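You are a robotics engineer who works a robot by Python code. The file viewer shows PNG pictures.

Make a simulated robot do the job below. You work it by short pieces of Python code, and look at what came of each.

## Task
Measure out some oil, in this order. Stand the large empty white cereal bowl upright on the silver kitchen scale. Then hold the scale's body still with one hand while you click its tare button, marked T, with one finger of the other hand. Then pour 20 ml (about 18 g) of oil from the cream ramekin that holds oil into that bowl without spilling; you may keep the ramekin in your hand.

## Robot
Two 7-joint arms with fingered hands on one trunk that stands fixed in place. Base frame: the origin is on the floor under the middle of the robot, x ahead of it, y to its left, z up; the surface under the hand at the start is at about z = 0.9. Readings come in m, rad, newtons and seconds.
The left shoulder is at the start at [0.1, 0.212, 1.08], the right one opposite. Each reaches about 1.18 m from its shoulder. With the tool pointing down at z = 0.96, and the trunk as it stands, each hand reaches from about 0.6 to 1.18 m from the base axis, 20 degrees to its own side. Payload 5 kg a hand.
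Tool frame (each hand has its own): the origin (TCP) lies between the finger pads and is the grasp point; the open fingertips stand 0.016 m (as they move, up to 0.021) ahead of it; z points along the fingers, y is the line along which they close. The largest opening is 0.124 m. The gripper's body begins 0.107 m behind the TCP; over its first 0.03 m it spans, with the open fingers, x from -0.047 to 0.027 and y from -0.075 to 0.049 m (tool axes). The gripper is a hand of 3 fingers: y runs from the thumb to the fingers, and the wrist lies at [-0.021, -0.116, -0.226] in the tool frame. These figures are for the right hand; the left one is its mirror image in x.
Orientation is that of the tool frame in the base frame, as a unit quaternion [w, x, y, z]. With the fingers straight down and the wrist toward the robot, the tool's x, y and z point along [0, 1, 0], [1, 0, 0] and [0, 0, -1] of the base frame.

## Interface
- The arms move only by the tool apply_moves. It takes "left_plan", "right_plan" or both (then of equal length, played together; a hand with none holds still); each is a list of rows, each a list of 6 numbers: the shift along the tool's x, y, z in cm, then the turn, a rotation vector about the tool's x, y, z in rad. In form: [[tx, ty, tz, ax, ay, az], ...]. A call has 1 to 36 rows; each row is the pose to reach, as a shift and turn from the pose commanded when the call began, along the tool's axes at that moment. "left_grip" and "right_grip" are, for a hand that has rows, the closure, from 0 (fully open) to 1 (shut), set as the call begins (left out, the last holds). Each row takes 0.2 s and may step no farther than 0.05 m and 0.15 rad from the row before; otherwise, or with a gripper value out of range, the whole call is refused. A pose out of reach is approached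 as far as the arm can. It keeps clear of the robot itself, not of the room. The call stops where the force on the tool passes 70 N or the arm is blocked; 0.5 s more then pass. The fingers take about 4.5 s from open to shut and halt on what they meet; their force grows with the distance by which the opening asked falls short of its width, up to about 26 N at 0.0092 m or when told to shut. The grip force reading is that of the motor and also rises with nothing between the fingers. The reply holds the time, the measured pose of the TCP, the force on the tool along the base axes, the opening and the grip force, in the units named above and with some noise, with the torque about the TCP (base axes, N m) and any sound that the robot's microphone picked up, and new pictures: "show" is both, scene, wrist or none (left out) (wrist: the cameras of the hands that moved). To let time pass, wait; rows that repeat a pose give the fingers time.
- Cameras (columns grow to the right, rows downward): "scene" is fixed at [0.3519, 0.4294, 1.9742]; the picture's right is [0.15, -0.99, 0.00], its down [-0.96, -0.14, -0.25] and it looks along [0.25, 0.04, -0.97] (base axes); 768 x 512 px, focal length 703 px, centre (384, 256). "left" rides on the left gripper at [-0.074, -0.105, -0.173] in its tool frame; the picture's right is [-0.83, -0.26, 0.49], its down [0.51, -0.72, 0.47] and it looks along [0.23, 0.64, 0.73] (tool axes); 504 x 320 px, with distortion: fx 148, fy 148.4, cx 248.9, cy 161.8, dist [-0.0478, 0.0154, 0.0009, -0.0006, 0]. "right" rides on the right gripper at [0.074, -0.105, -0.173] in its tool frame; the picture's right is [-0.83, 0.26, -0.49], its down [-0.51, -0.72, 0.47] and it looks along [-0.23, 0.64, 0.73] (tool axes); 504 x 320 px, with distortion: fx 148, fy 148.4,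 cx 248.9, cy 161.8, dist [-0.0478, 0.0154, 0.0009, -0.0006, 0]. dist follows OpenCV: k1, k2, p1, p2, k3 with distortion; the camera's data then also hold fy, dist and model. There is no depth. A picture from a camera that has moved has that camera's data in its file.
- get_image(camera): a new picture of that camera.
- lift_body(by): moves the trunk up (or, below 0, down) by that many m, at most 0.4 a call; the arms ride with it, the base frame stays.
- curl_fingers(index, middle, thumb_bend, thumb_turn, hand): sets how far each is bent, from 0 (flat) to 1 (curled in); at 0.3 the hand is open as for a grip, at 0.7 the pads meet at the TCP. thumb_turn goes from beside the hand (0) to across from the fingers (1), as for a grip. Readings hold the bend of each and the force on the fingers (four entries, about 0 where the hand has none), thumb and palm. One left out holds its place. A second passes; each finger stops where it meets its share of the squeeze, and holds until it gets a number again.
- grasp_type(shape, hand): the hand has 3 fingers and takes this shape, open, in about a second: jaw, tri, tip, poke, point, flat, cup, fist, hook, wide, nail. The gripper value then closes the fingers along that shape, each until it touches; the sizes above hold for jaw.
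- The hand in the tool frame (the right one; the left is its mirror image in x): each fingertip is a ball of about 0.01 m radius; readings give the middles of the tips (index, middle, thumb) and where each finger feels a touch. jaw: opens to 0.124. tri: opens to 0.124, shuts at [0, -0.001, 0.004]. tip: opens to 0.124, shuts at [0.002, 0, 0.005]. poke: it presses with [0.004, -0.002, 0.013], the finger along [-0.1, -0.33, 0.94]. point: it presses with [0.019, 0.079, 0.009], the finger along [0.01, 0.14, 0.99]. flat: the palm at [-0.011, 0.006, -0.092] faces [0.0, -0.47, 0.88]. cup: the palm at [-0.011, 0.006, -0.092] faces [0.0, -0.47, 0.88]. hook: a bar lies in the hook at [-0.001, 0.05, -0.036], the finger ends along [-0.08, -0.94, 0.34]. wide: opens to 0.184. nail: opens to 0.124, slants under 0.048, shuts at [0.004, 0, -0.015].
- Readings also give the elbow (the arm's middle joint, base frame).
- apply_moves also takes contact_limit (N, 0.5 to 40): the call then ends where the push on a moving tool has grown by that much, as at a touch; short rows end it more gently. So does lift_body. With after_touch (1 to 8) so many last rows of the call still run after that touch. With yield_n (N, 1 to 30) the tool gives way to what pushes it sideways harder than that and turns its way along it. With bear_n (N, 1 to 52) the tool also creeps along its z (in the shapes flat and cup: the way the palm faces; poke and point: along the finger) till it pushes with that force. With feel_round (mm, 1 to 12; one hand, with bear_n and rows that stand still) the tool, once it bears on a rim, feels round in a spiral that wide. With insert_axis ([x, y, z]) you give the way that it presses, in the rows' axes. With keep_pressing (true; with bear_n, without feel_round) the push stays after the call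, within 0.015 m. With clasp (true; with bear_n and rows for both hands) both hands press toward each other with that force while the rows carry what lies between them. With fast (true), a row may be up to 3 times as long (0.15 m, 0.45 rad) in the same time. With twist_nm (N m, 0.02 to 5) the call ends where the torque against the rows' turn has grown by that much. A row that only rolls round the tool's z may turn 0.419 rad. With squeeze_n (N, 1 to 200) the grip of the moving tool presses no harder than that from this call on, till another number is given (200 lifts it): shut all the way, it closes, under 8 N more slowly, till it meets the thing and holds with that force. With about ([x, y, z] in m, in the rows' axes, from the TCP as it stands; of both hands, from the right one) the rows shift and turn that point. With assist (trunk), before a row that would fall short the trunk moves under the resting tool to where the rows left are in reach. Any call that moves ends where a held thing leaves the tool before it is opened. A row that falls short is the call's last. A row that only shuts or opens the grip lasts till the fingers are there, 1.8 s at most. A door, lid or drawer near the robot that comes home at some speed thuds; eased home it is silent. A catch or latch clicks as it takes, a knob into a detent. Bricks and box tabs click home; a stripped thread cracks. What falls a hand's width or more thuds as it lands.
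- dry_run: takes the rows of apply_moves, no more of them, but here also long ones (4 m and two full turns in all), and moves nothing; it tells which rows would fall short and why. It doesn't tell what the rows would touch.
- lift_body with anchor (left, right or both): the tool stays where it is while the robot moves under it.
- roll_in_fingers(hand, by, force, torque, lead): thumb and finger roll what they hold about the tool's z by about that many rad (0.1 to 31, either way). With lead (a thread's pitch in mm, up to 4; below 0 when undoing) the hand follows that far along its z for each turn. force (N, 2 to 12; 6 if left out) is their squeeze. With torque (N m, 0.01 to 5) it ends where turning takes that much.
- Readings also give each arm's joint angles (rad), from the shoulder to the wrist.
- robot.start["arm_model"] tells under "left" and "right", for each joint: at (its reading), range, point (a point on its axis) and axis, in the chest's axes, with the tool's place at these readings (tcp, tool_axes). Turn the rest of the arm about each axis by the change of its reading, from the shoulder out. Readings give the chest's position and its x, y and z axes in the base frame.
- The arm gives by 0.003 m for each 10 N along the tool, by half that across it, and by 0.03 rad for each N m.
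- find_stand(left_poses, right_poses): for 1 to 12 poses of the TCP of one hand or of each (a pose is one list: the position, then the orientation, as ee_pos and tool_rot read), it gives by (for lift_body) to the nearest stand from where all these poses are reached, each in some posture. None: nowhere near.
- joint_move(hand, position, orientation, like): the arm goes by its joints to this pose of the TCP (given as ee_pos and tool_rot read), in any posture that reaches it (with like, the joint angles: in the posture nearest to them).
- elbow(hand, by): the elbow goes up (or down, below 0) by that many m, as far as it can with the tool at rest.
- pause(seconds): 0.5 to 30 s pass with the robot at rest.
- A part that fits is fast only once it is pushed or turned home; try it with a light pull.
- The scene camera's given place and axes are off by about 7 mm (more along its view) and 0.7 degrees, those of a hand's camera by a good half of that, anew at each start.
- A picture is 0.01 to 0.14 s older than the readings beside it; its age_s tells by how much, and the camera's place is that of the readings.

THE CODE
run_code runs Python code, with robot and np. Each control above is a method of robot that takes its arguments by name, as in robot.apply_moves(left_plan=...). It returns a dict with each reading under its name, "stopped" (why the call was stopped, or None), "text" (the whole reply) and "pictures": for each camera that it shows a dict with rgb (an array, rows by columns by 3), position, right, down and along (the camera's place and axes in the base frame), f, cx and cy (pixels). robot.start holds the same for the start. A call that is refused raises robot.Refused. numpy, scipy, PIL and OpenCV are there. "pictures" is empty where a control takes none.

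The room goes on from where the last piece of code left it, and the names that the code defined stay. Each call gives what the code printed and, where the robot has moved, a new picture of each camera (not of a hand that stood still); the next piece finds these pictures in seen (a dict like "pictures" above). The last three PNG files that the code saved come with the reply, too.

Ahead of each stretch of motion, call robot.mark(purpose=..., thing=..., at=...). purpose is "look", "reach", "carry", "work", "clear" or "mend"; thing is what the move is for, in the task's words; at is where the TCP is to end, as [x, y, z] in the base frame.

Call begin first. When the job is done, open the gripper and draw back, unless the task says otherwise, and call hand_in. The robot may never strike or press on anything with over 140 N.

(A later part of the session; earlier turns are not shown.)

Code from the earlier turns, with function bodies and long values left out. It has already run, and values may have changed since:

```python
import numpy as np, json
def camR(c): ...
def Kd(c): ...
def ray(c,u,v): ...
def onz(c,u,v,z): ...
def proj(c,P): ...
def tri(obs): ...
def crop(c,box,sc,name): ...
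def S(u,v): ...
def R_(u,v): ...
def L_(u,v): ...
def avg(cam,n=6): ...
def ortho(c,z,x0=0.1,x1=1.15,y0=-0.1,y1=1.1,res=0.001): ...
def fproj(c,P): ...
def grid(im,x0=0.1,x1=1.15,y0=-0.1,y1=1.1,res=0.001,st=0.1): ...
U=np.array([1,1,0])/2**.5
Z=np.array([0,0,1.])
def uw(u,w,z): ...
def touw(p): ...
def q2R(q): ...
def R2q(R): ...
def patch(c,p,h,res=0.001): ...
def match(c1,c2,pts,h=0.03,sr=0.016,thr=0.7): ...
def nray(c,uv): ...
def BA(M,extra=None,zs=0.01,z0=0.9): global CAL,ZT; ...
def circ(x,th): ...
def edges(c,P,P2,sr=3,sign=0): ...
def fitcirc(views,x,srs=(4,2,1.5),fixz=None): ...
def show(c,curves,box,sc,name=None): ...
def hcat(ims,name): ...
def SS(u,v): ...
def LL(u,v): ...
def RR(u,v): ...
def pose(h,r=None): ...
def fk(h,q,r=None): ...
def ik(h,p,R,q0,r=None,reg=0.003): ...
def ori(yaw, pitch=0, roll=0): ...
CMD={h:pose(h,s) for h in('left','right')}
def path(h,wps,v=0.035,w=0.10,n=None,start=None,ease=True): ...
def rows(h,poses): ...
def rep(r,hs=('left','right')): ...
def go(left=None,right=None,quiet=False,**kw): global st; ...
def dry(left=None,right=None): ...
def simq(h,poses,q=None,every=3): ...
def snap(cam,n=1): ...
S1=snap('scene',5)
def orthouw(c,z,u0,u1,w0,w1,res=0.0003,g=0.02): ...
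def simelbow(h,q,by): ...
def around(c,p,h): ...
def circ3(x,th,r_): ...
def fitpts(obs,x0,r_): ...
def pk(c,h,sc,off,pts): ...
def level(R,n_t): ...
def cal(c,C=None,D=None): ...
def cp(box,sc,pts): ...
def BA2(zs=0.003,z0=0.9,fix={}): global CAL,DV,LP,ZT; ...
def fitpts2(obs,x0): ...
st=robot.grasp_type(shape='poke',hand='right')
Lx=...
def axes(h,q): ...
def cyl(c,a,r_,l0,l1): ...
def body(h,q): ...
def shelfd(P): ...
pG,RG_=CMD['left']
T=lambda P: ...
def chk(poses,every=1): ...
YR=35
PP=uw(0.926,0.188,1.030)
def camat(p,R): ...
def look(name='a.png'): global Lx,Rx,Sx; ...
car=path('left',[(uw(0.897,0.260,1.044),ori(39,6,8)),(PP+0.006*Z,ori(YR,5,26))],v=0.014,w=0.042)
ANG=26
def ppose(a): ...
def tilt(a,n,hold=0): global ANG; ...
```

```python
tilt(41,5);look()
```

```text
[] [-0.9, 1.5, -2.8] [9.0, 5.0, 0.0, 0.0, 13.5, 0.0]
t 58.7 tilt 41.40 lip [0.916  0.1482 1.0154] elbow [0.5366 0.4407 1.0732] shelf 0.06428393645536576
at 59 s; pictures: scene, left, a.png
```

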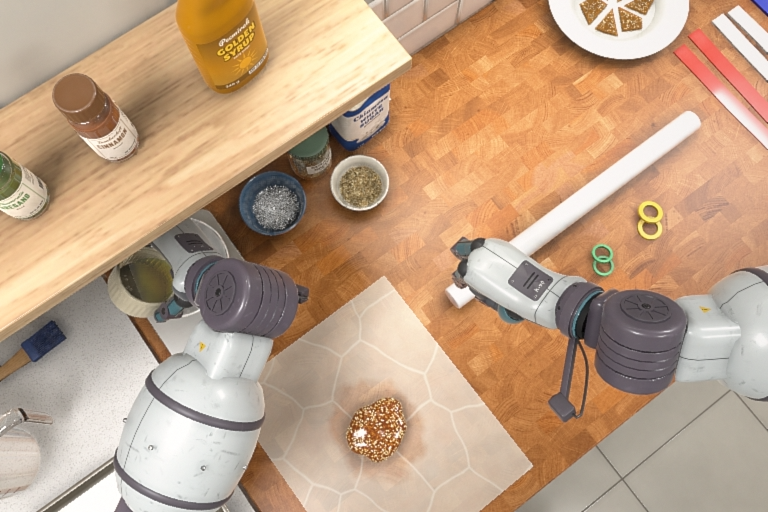

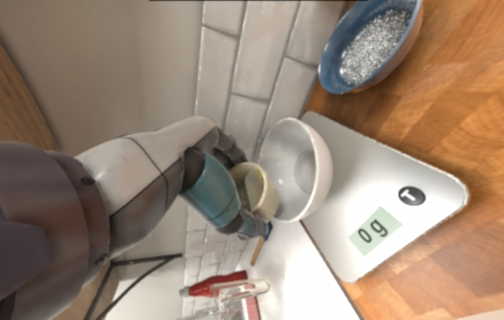

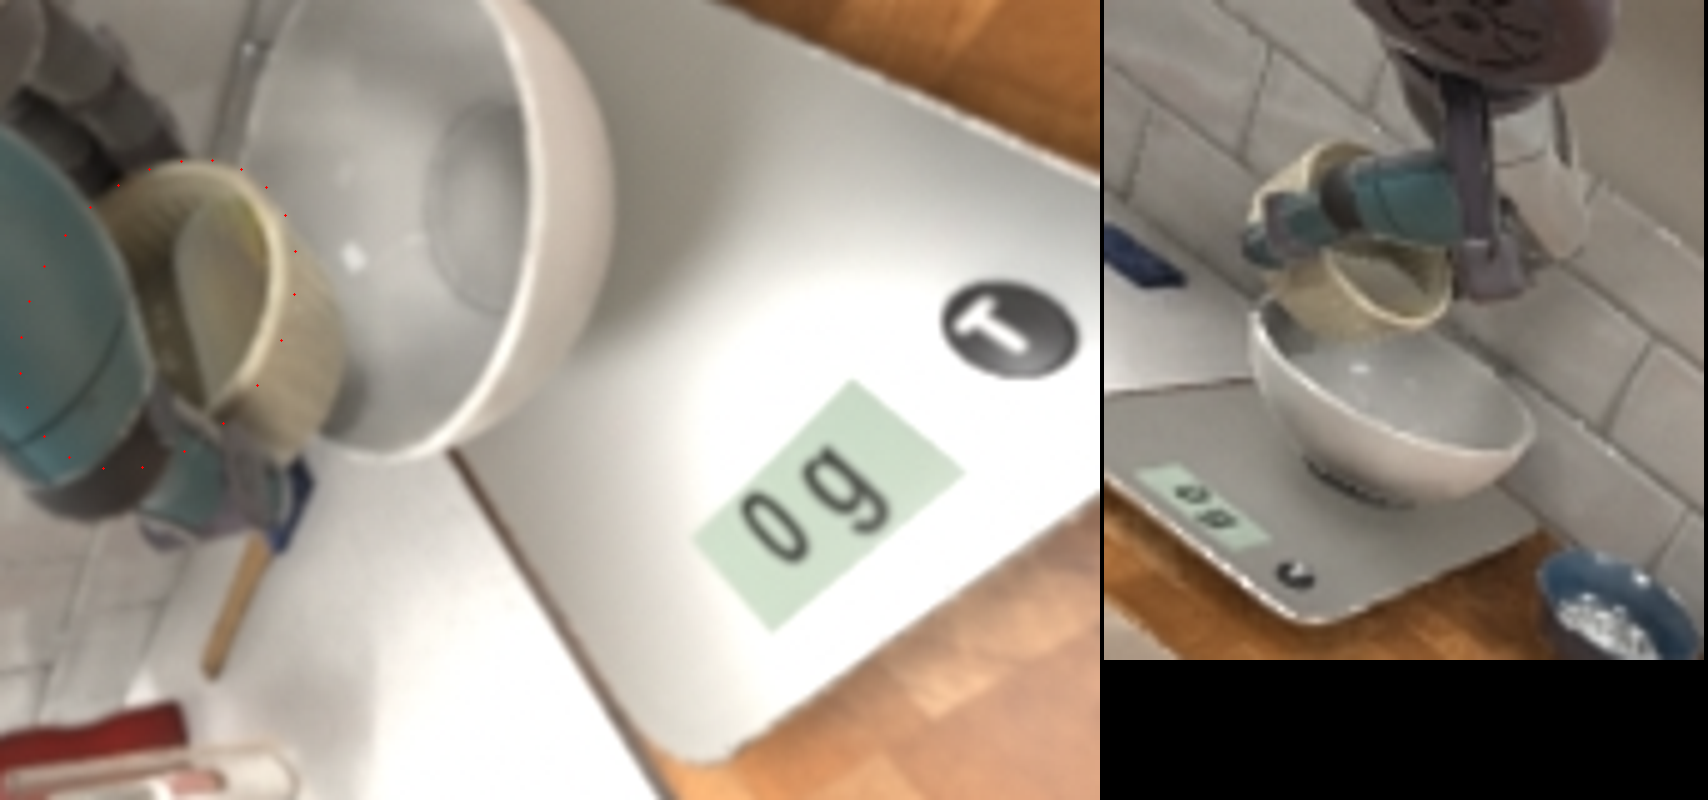

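```python
tilt(44.5,5);look()
```

```text
[] [-0.7, -0.2, -2.2] [9.1, 5.0, 0.0, 0.0, 13.5, 0.1]
t 60.7 tilt 44.75 lip [0.9166 0.1491 1.0122] elbow [0.5414 0.4367 1.0782] shelf 0.07148917171076216
at 61 s; pictures: scene, left, a.png
```

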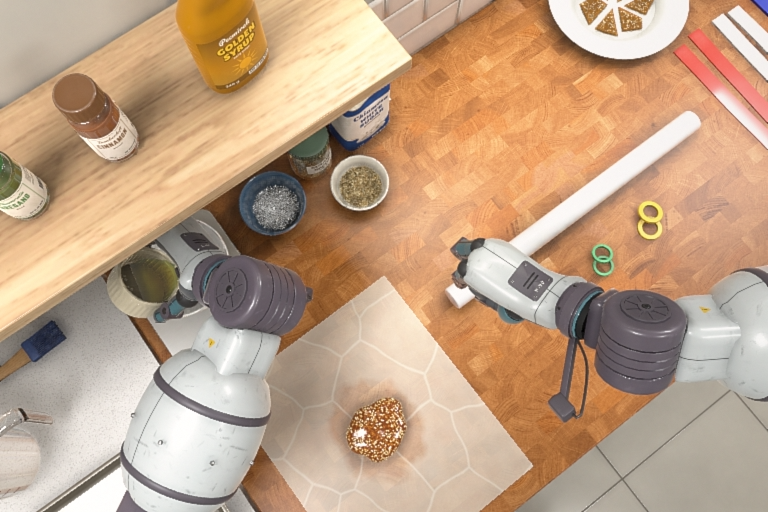

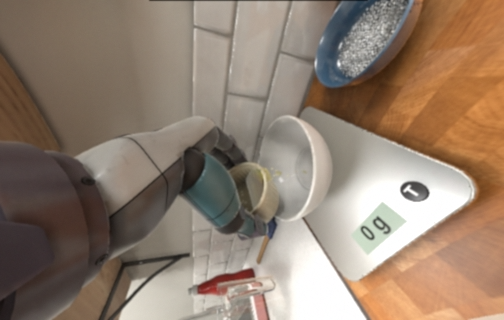

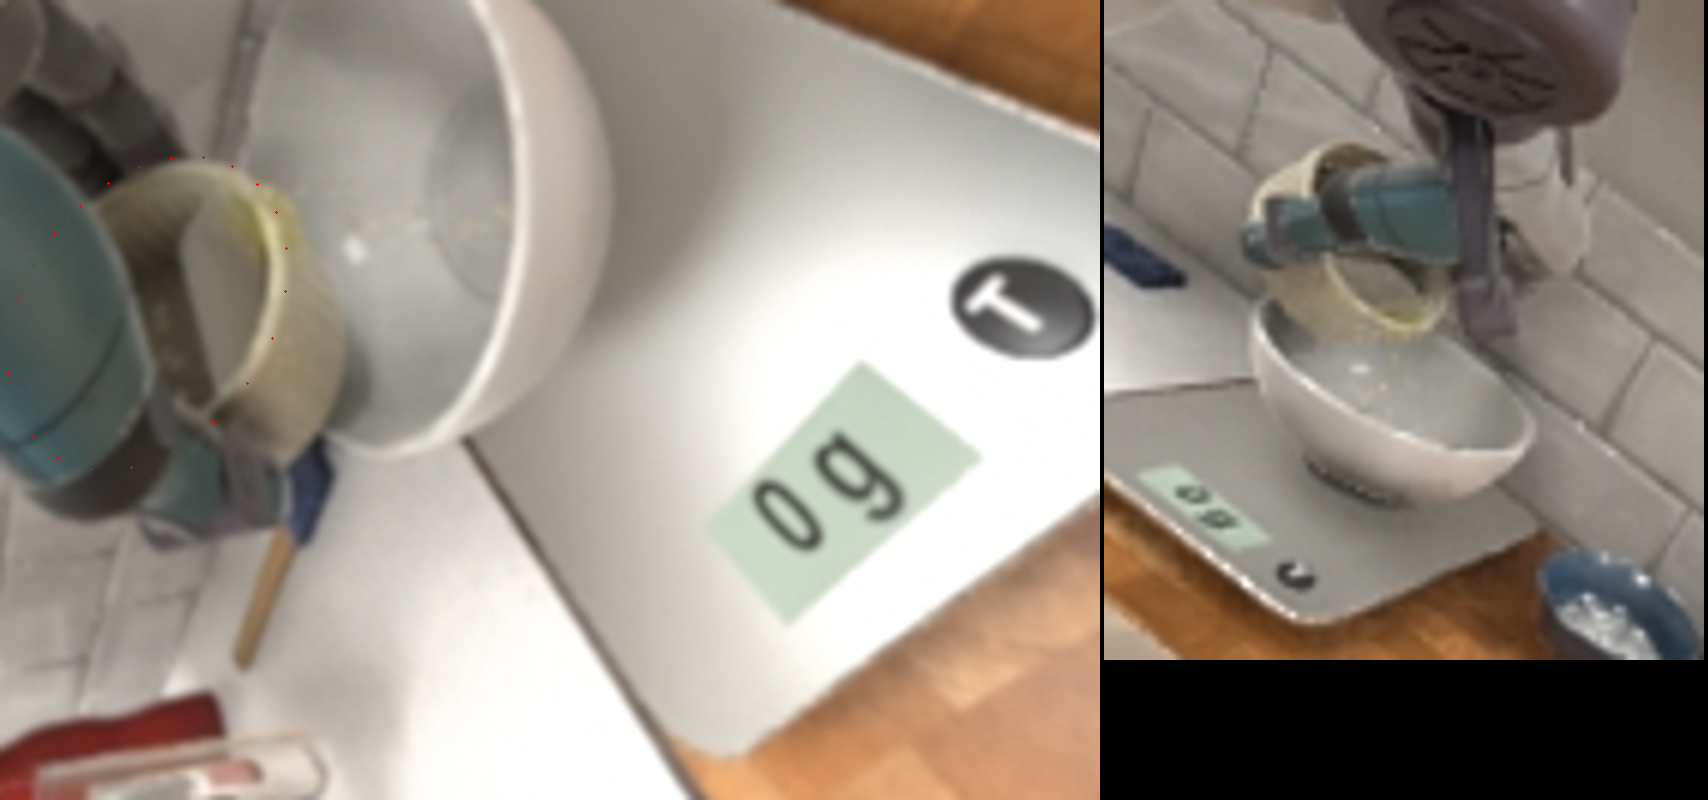

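```python
def look(name='a.png'):
    global Lx
    Lx=snap('left',1);print('t',st['t'],'elbow',touw(st['left_elbow']))
    show(cal(Lx),[],(210,110,440,290),4,name)
tilt(50,8);look()
```

```text
[] [-0.4, 0.1, -2.4] [8.9, 5.0, 0.1, 0.0, 13.5, 0.0]
t 65.9 elbow [0.5439 0.4311 1.0754]
at 66 s; pictures: scene, left, a.png
```

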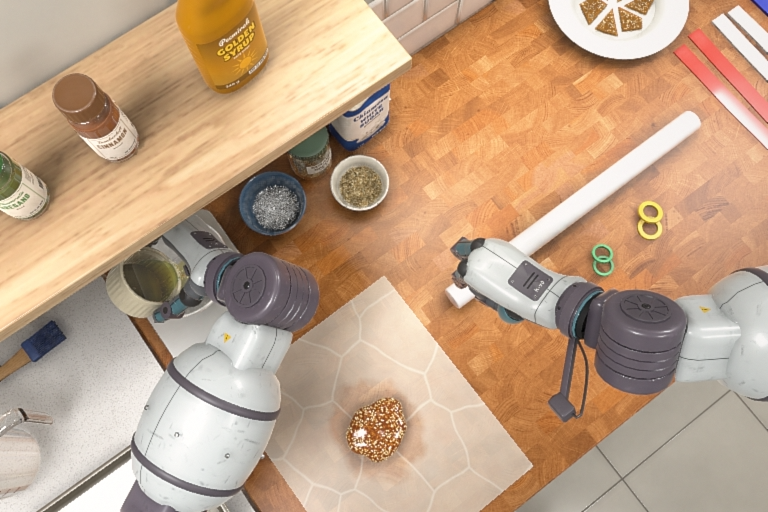

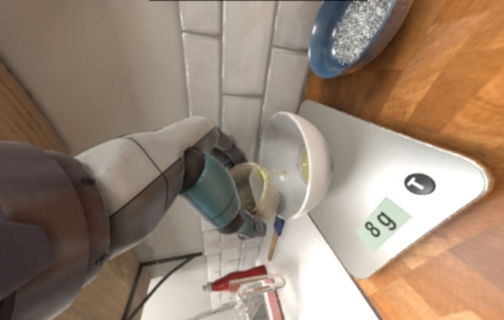

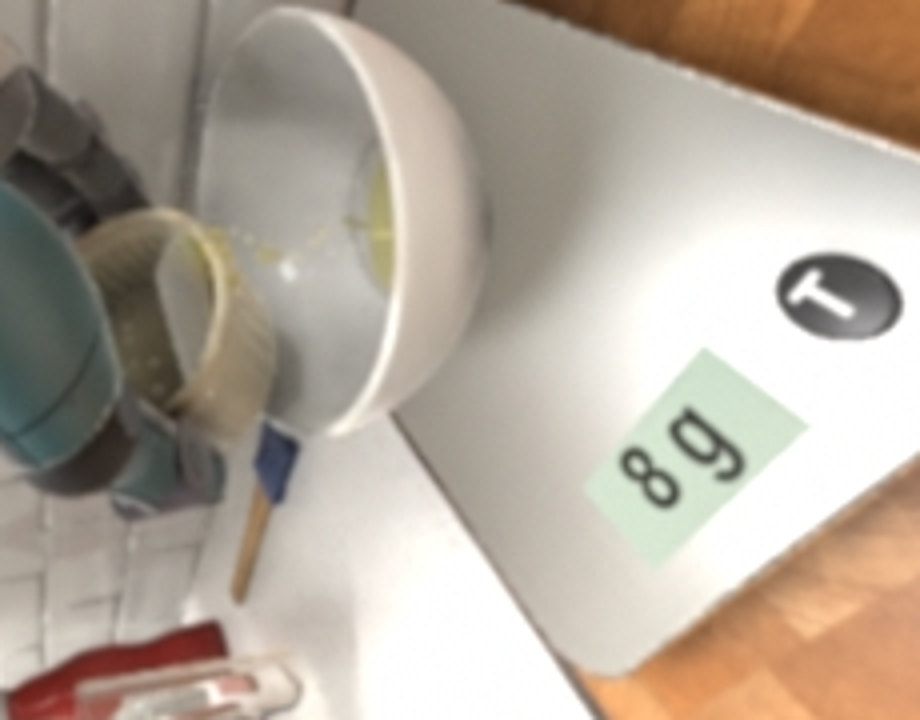

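```python
look()
```

```text
t 65.9 elbow [0.5439 0.4311 1.0754]
at 69 s; pictures: a.png
```

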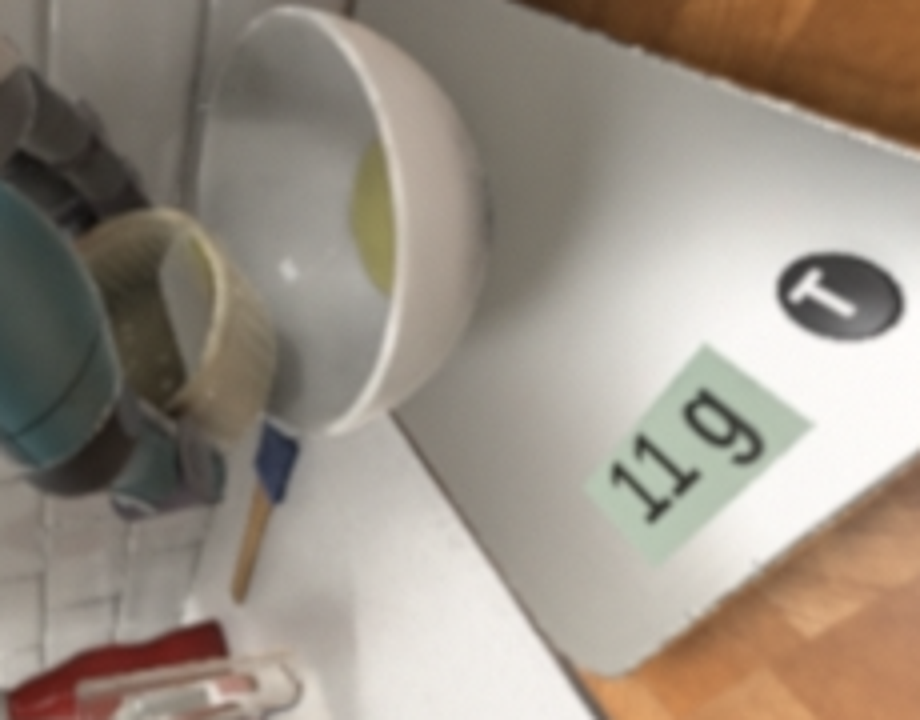

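```python
tilt(55,6,hold=8);look()
```

```text
[] [-0.3, 1.1, -1.2] [9.0, 5.0, 0.0, 0.0, 13.7, 0.0]
t 71.7 elbow [0.5502 0.4299 1.0745]
at 72 s; pictures: scene, left, a.png
```

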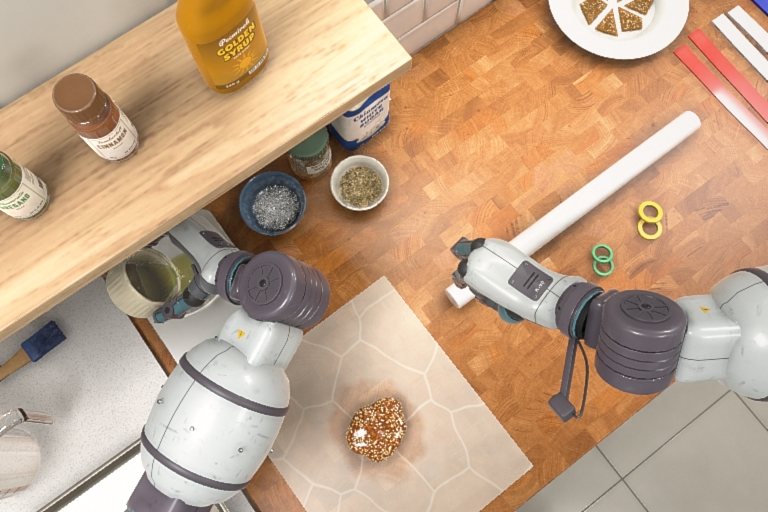

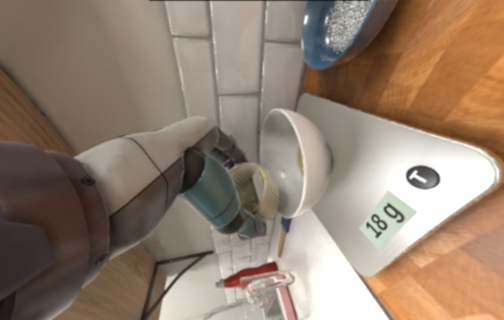

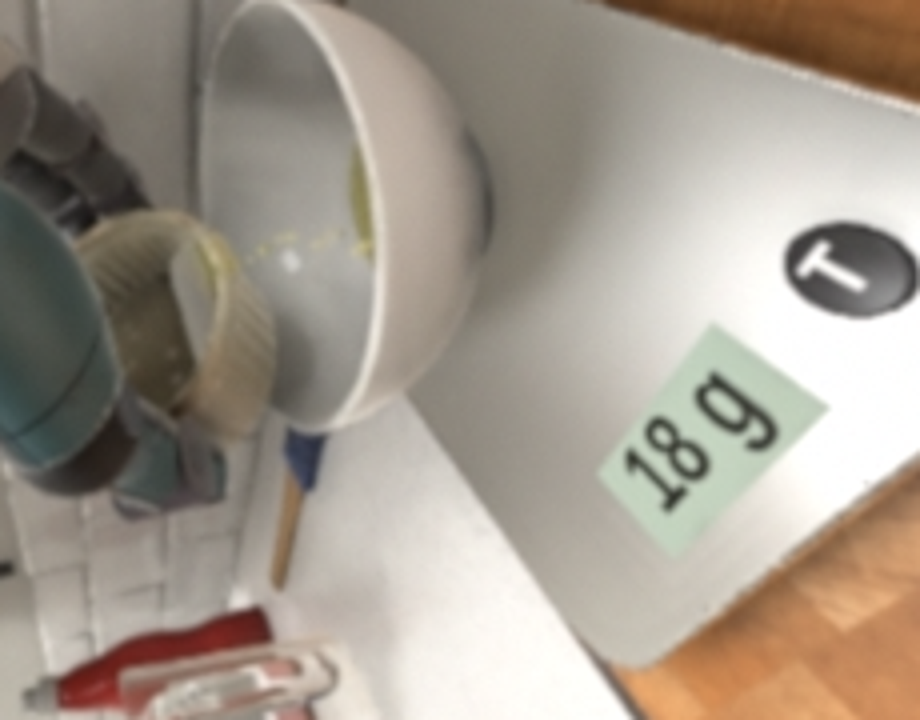

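```python
tilt(26,9);look()
```

```text
[] [0.6, -0.6, -1.0] [8.0, 5.3, 0.0, 0.1, 13.4, 0.0]
t 77.2 elbow [0.5186 0.454  1.0666]
at 77 s; pictures: scene, left, a.png
```

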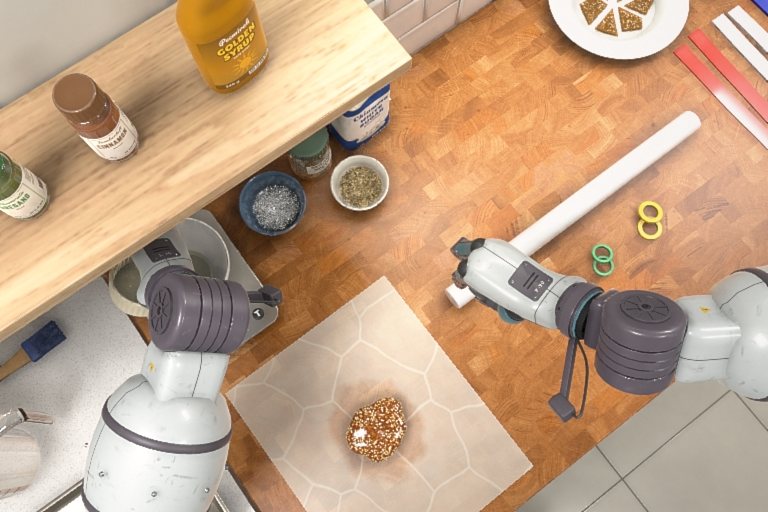

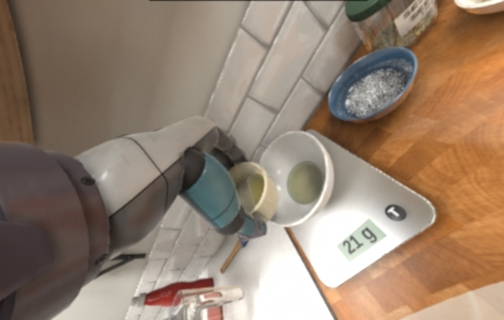

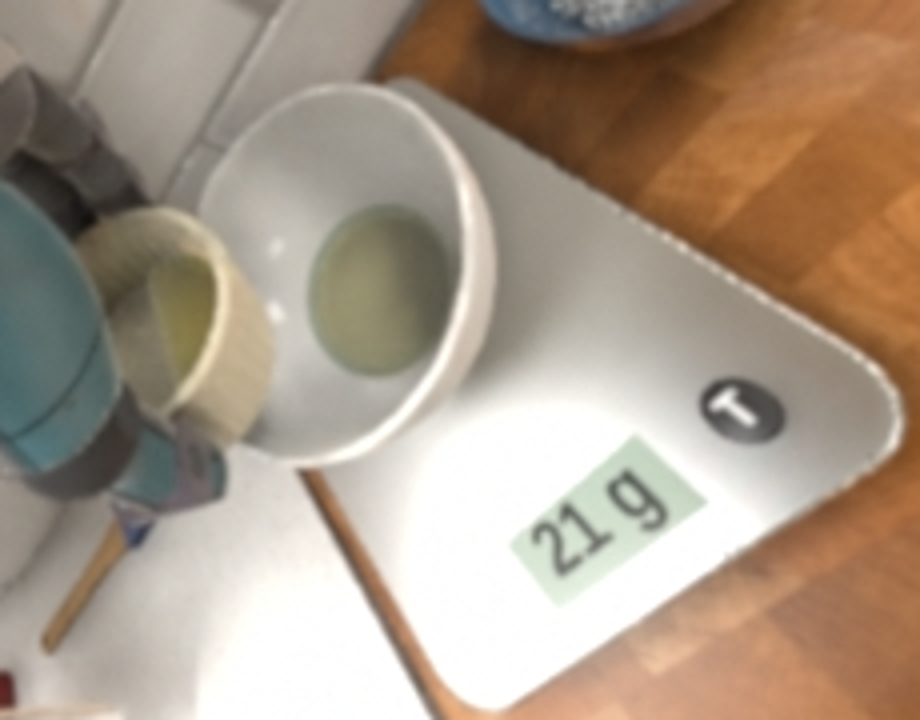

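```python
robot.mark(purpose='carry',thing='cream ramekin with oil',at=pG.tolist())
back=path('left',[(uw(0.897,0.260,1.044),ori(39,6,8)),(uw(0.880,0.312,1.018),RG_),(pG+0.002*U+0.010*Z,RG_)],v=0.017,w=0.05)
r=go(back)
if not r['stopped']:
    CMD['left']=pose('left')
    r=go(path('left',[(pG+0.002*U-0.002*Z,RG_)],v=0.002,ease=False),contact_limit=2.5)
look()
```

```text
t 81.1 stopped None
  > left joints allow a turn about the tool's z of: [2.269, -1.571]
left uw [0.8813 0.3222 0.9422] err mm [0.3 0.8 0.5] deg 0.16 F [-0.5, -0.3, -1.4] T [-0.01, 0.0, -0.03] w 0.0779 gf 14.0 ff [8.9, 4.8, 0.1, 0.1, 13.2, 0.1] 
   elbow [-0.1081, 0.6371, 0.9956] q [-0.576, 1.014, 1.613, 1.89, 1.162, -1.299, 0.48] tips [[-0.0084, 0.0458, 0.0042], [0.0154, 0.0475, 0.0052], [-0.0015, -0.0534, 0.0042]] {'left_touch': [[-0.0058, 0.0392, 0.004], [0.0147, 0.0402, 0.0042], [0.0014, -0.0451, 0.004]], "left joints allow a turn about the tool's z of": [2.269, -1.571]}
t 83.4 stopped stopped in row 7 (left hand): the force on the tool changed by as much as was asked; the commanded pose now lies on the row's line, as far along as the tool got
  > left joints allow a turn about the tool's z of: [2.269, -1.571]
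  > stopped in row 7 (left hand): the force on the tool changed by as much as was asked; the commanded pose now lies on the row's line, as far along as the tool got
left uw [0.881  0.3215 0.9323] err mm [-0.   0.1  2.6] deg 0.19 F [-0.1, -0.2, -2.0] T [0.0, 0.03, 0.01] w 0.0785 gf 14.5 ff [8.9, 5.1, 0.1, 0.1, 13.4, 0.0] 
   elbow [-0.1119, 0.6349, 0.9901] q [-0.572, 1.007, 1.59, 1.899, 1.152, -1.283, 0.489] tips [[-0.0084, 0.0458, 0.0042], [0.0154, 0.0475, 0.0052], [-0.0001, -0.0538, 0.0046]] {'left_touch': [[-0.0057, 0.0406, 0.0038], [0.0132, 0.04, 0.0034], [0.002, -0.0454, 0.0036]], "left joints allow a turn about the tool's z of": [2.269, -1.571]}
t 83.4 elbow [0.3698 0.5281 0.9901]
at 83 s; pictures: scene, left, a.png
```

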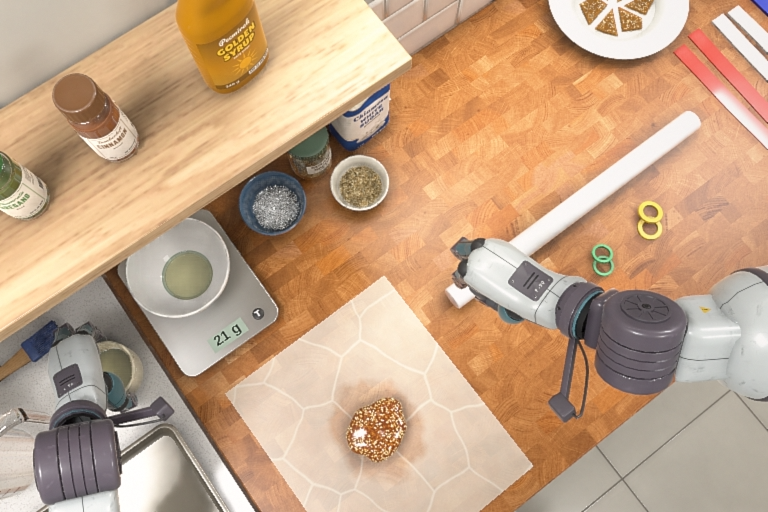

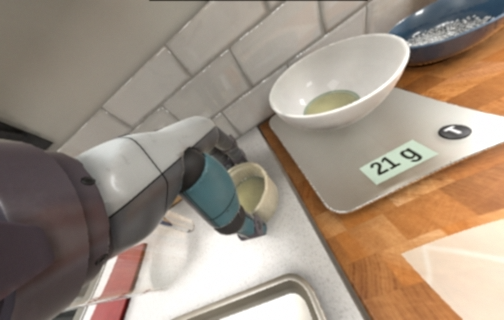

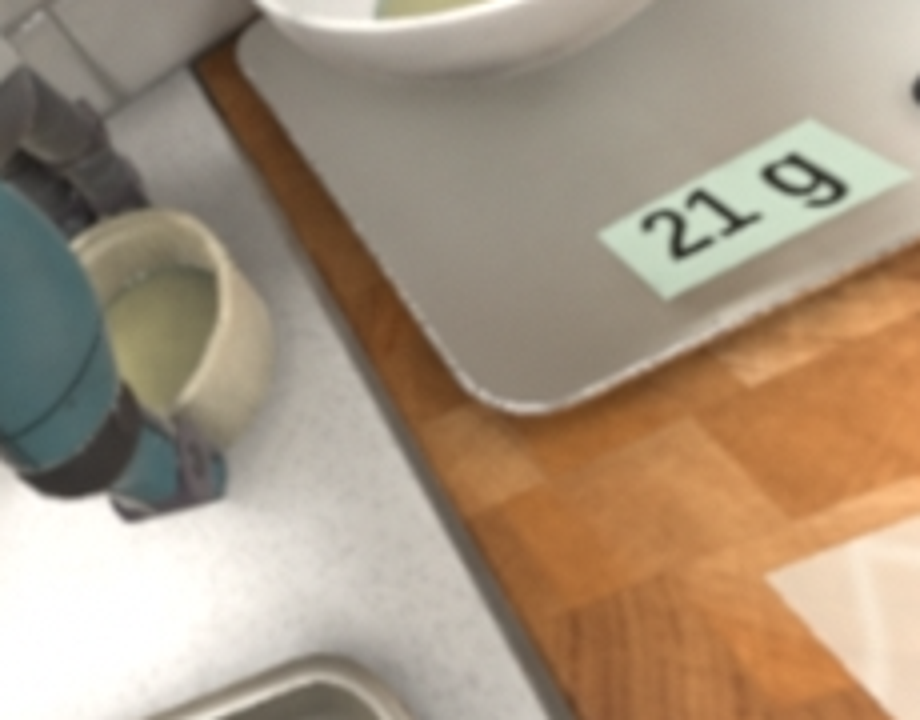

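```python
p,R=CMD['left'];end=uw(0.785,0.305,1.07)
robot.mark(purpose='clear',thing='cream ramekin with oil',at=end.tolist())
r=go([(p-0.0007*Z,R)]*4,left_grip=0.1)
if r['left_gripper_width']>0.095:
    r=go(path('left',[(p+0.06*Z-0.002*U,R),(end,ori(41,9))],v=0.022),left_grip=0.0)
SE=snap('scene',3)
hcat([show(cal(S1),[],(0,150,320,460),3),show(cal(SE),[],(0,150,320,460),3)],'a.png')
```

```text
t 85.5 stopped None
  > left joints allow a turn about the tool's z of: [2.269, -1.571]
left uw [0.8806 0.3209 0.9301] err mm [-0.4 -0.6 -1.5] deg 0.15 F [1.5, 0.6, -0.4] T [-0.02, 0.02, -0.02] w 0.1109 gf 0.1 ff [0.1, 0.1, 0.0, 0.0, 0.0, 0.0] 
   elbow [-0.1102, 0.6331, 0.9914] q [-0.571, 1.005, 1.588, 1.899, 1.15, -1.279, 0.489] tips [[-0.0077, 0.0667, 0.0048], [0.0157, 0.0653, 0.0055], [0.0006, -0.0667, 0.0026]] {'left_mean force': [0.1, -0.54, 0.04], "left joints allow a turn about the tool's z of": [2.269, -1.571]}
t 88.2 stopped None
  > left joints allow a turn about the tool's z of: [2.094, -1.222]
left uw [0.7857 0.3043 1.0687] err mm [ 0.7 -0.7 -1.3] deg 0.35 F [0.4, 0.2, -0.4] T [0.02, 0.05, 0.0] w 0.1175 gf 0.0 ff [0.0, 0.1, 0.0, 0.0, 0.0, 0.0] 
   elbow [-0.1196, 0.6269, 0.9898] q [-0.52, 0.979, 1.892, 2.086, 1.251, -1.567, 0.487] tips [[-0.0079, 0.0688, 0.0048], [0.0155, 0.0721, 0.0048], [-0.0007, -0.0734, 0.0022]] {"left joints allow a turn about the tool's z of": [2.094, -1.222]}
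at 88 s; pictures: scene, left, a.png
```

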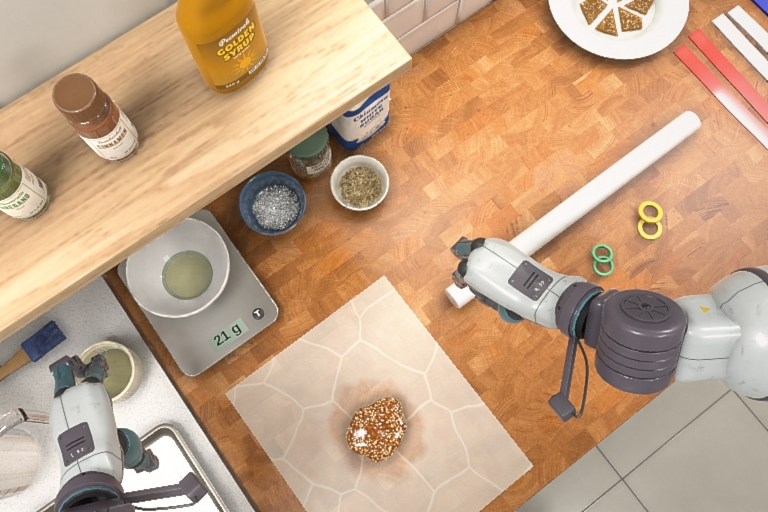

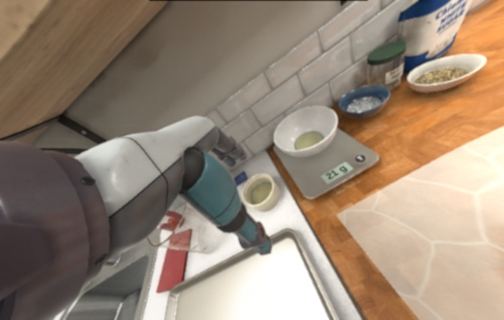

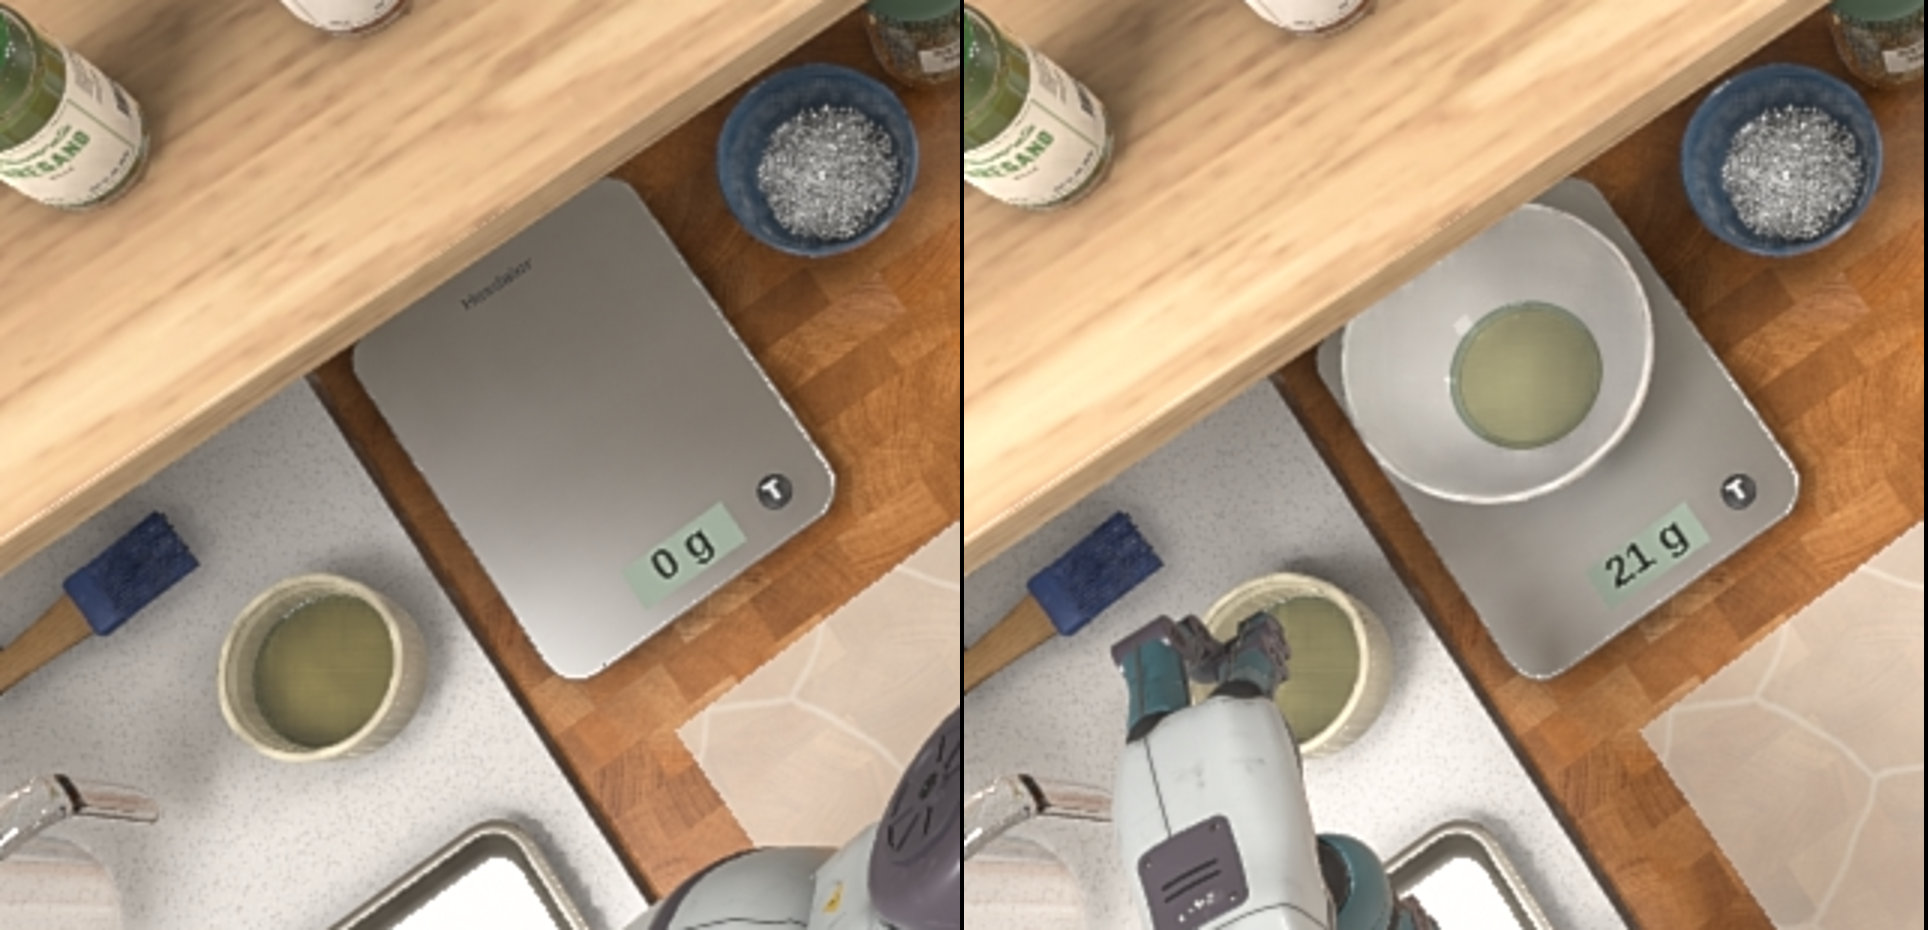

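```python
robot.mark(purpose='clear',thing='tare button T',at=pose('right')[0].tolist())
st=robot.grasp_type(shape='jaw',hand='right');rep(st)
```

```text
t 89.2 stopped None
left uw [0.7839 0.3035 1.069 ] err mm [-1.1 -1.5 -1. ] deg 0.34 F [0.1, -0.1, -0.4] T [0.01, 0.03, -0.03] w 0.1175 gf 0.0 ff [0.0, 0.0, 0.1, 0.1, 0.1, 0.1] 
   elbow [-0.1225, 0.626, 0.9908] q [-0.522, 0.977, 1.892, 2.084, 1.253, -1.569, 0.487] tips [[-0.0079, 0.0688, 0.0048], [0.0155, 0.0721, 0.0048], [-0.0007, -0.0734, 0.0022]] {}
right uw [ 0.6614 -0.148   1.0793] err mm [ 1.4  2.  -0.7] deg 0.17 F [0.2, -0.7, -0.4] T [-0.03, 0.02, 0.0] w 0.1161 gf 0.1 ff [0.0, 0.0, 0.0, 0.0, 0.0, 0.1] 
   elbow [0.5582, -0.2404, 1.2219] q [2.519, 0.141, -1.464, 1.911, 1.103, -0.951, 1.035] tips [[0.0083, 0.0662, 0.0061], [-0.016, 0.0673, 0.0051], [0.0001, -0.0688, 0.0034]] {}
at 89 s; pictures: scene, right
```

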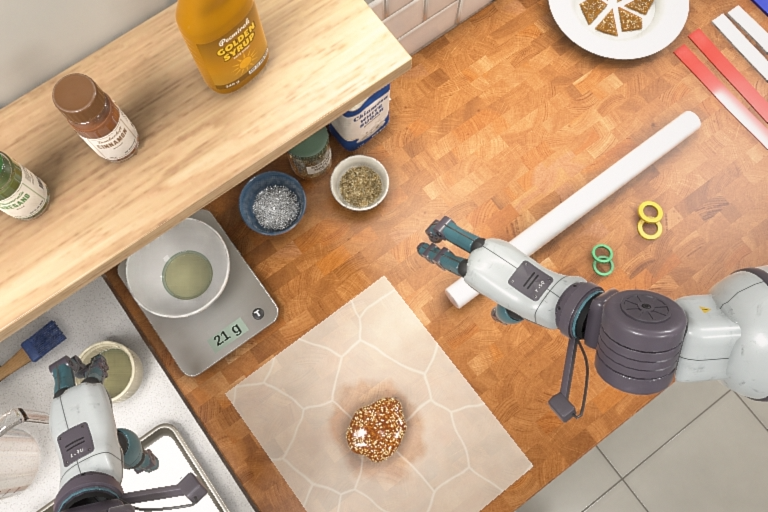

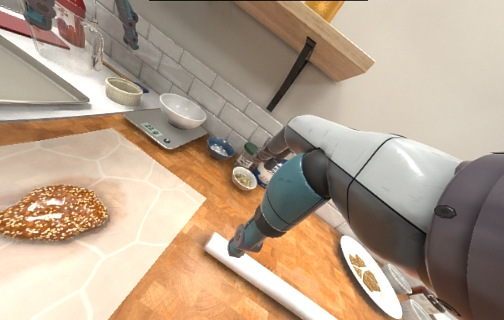

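Request:
hand_in()

```text
Handed in.
```

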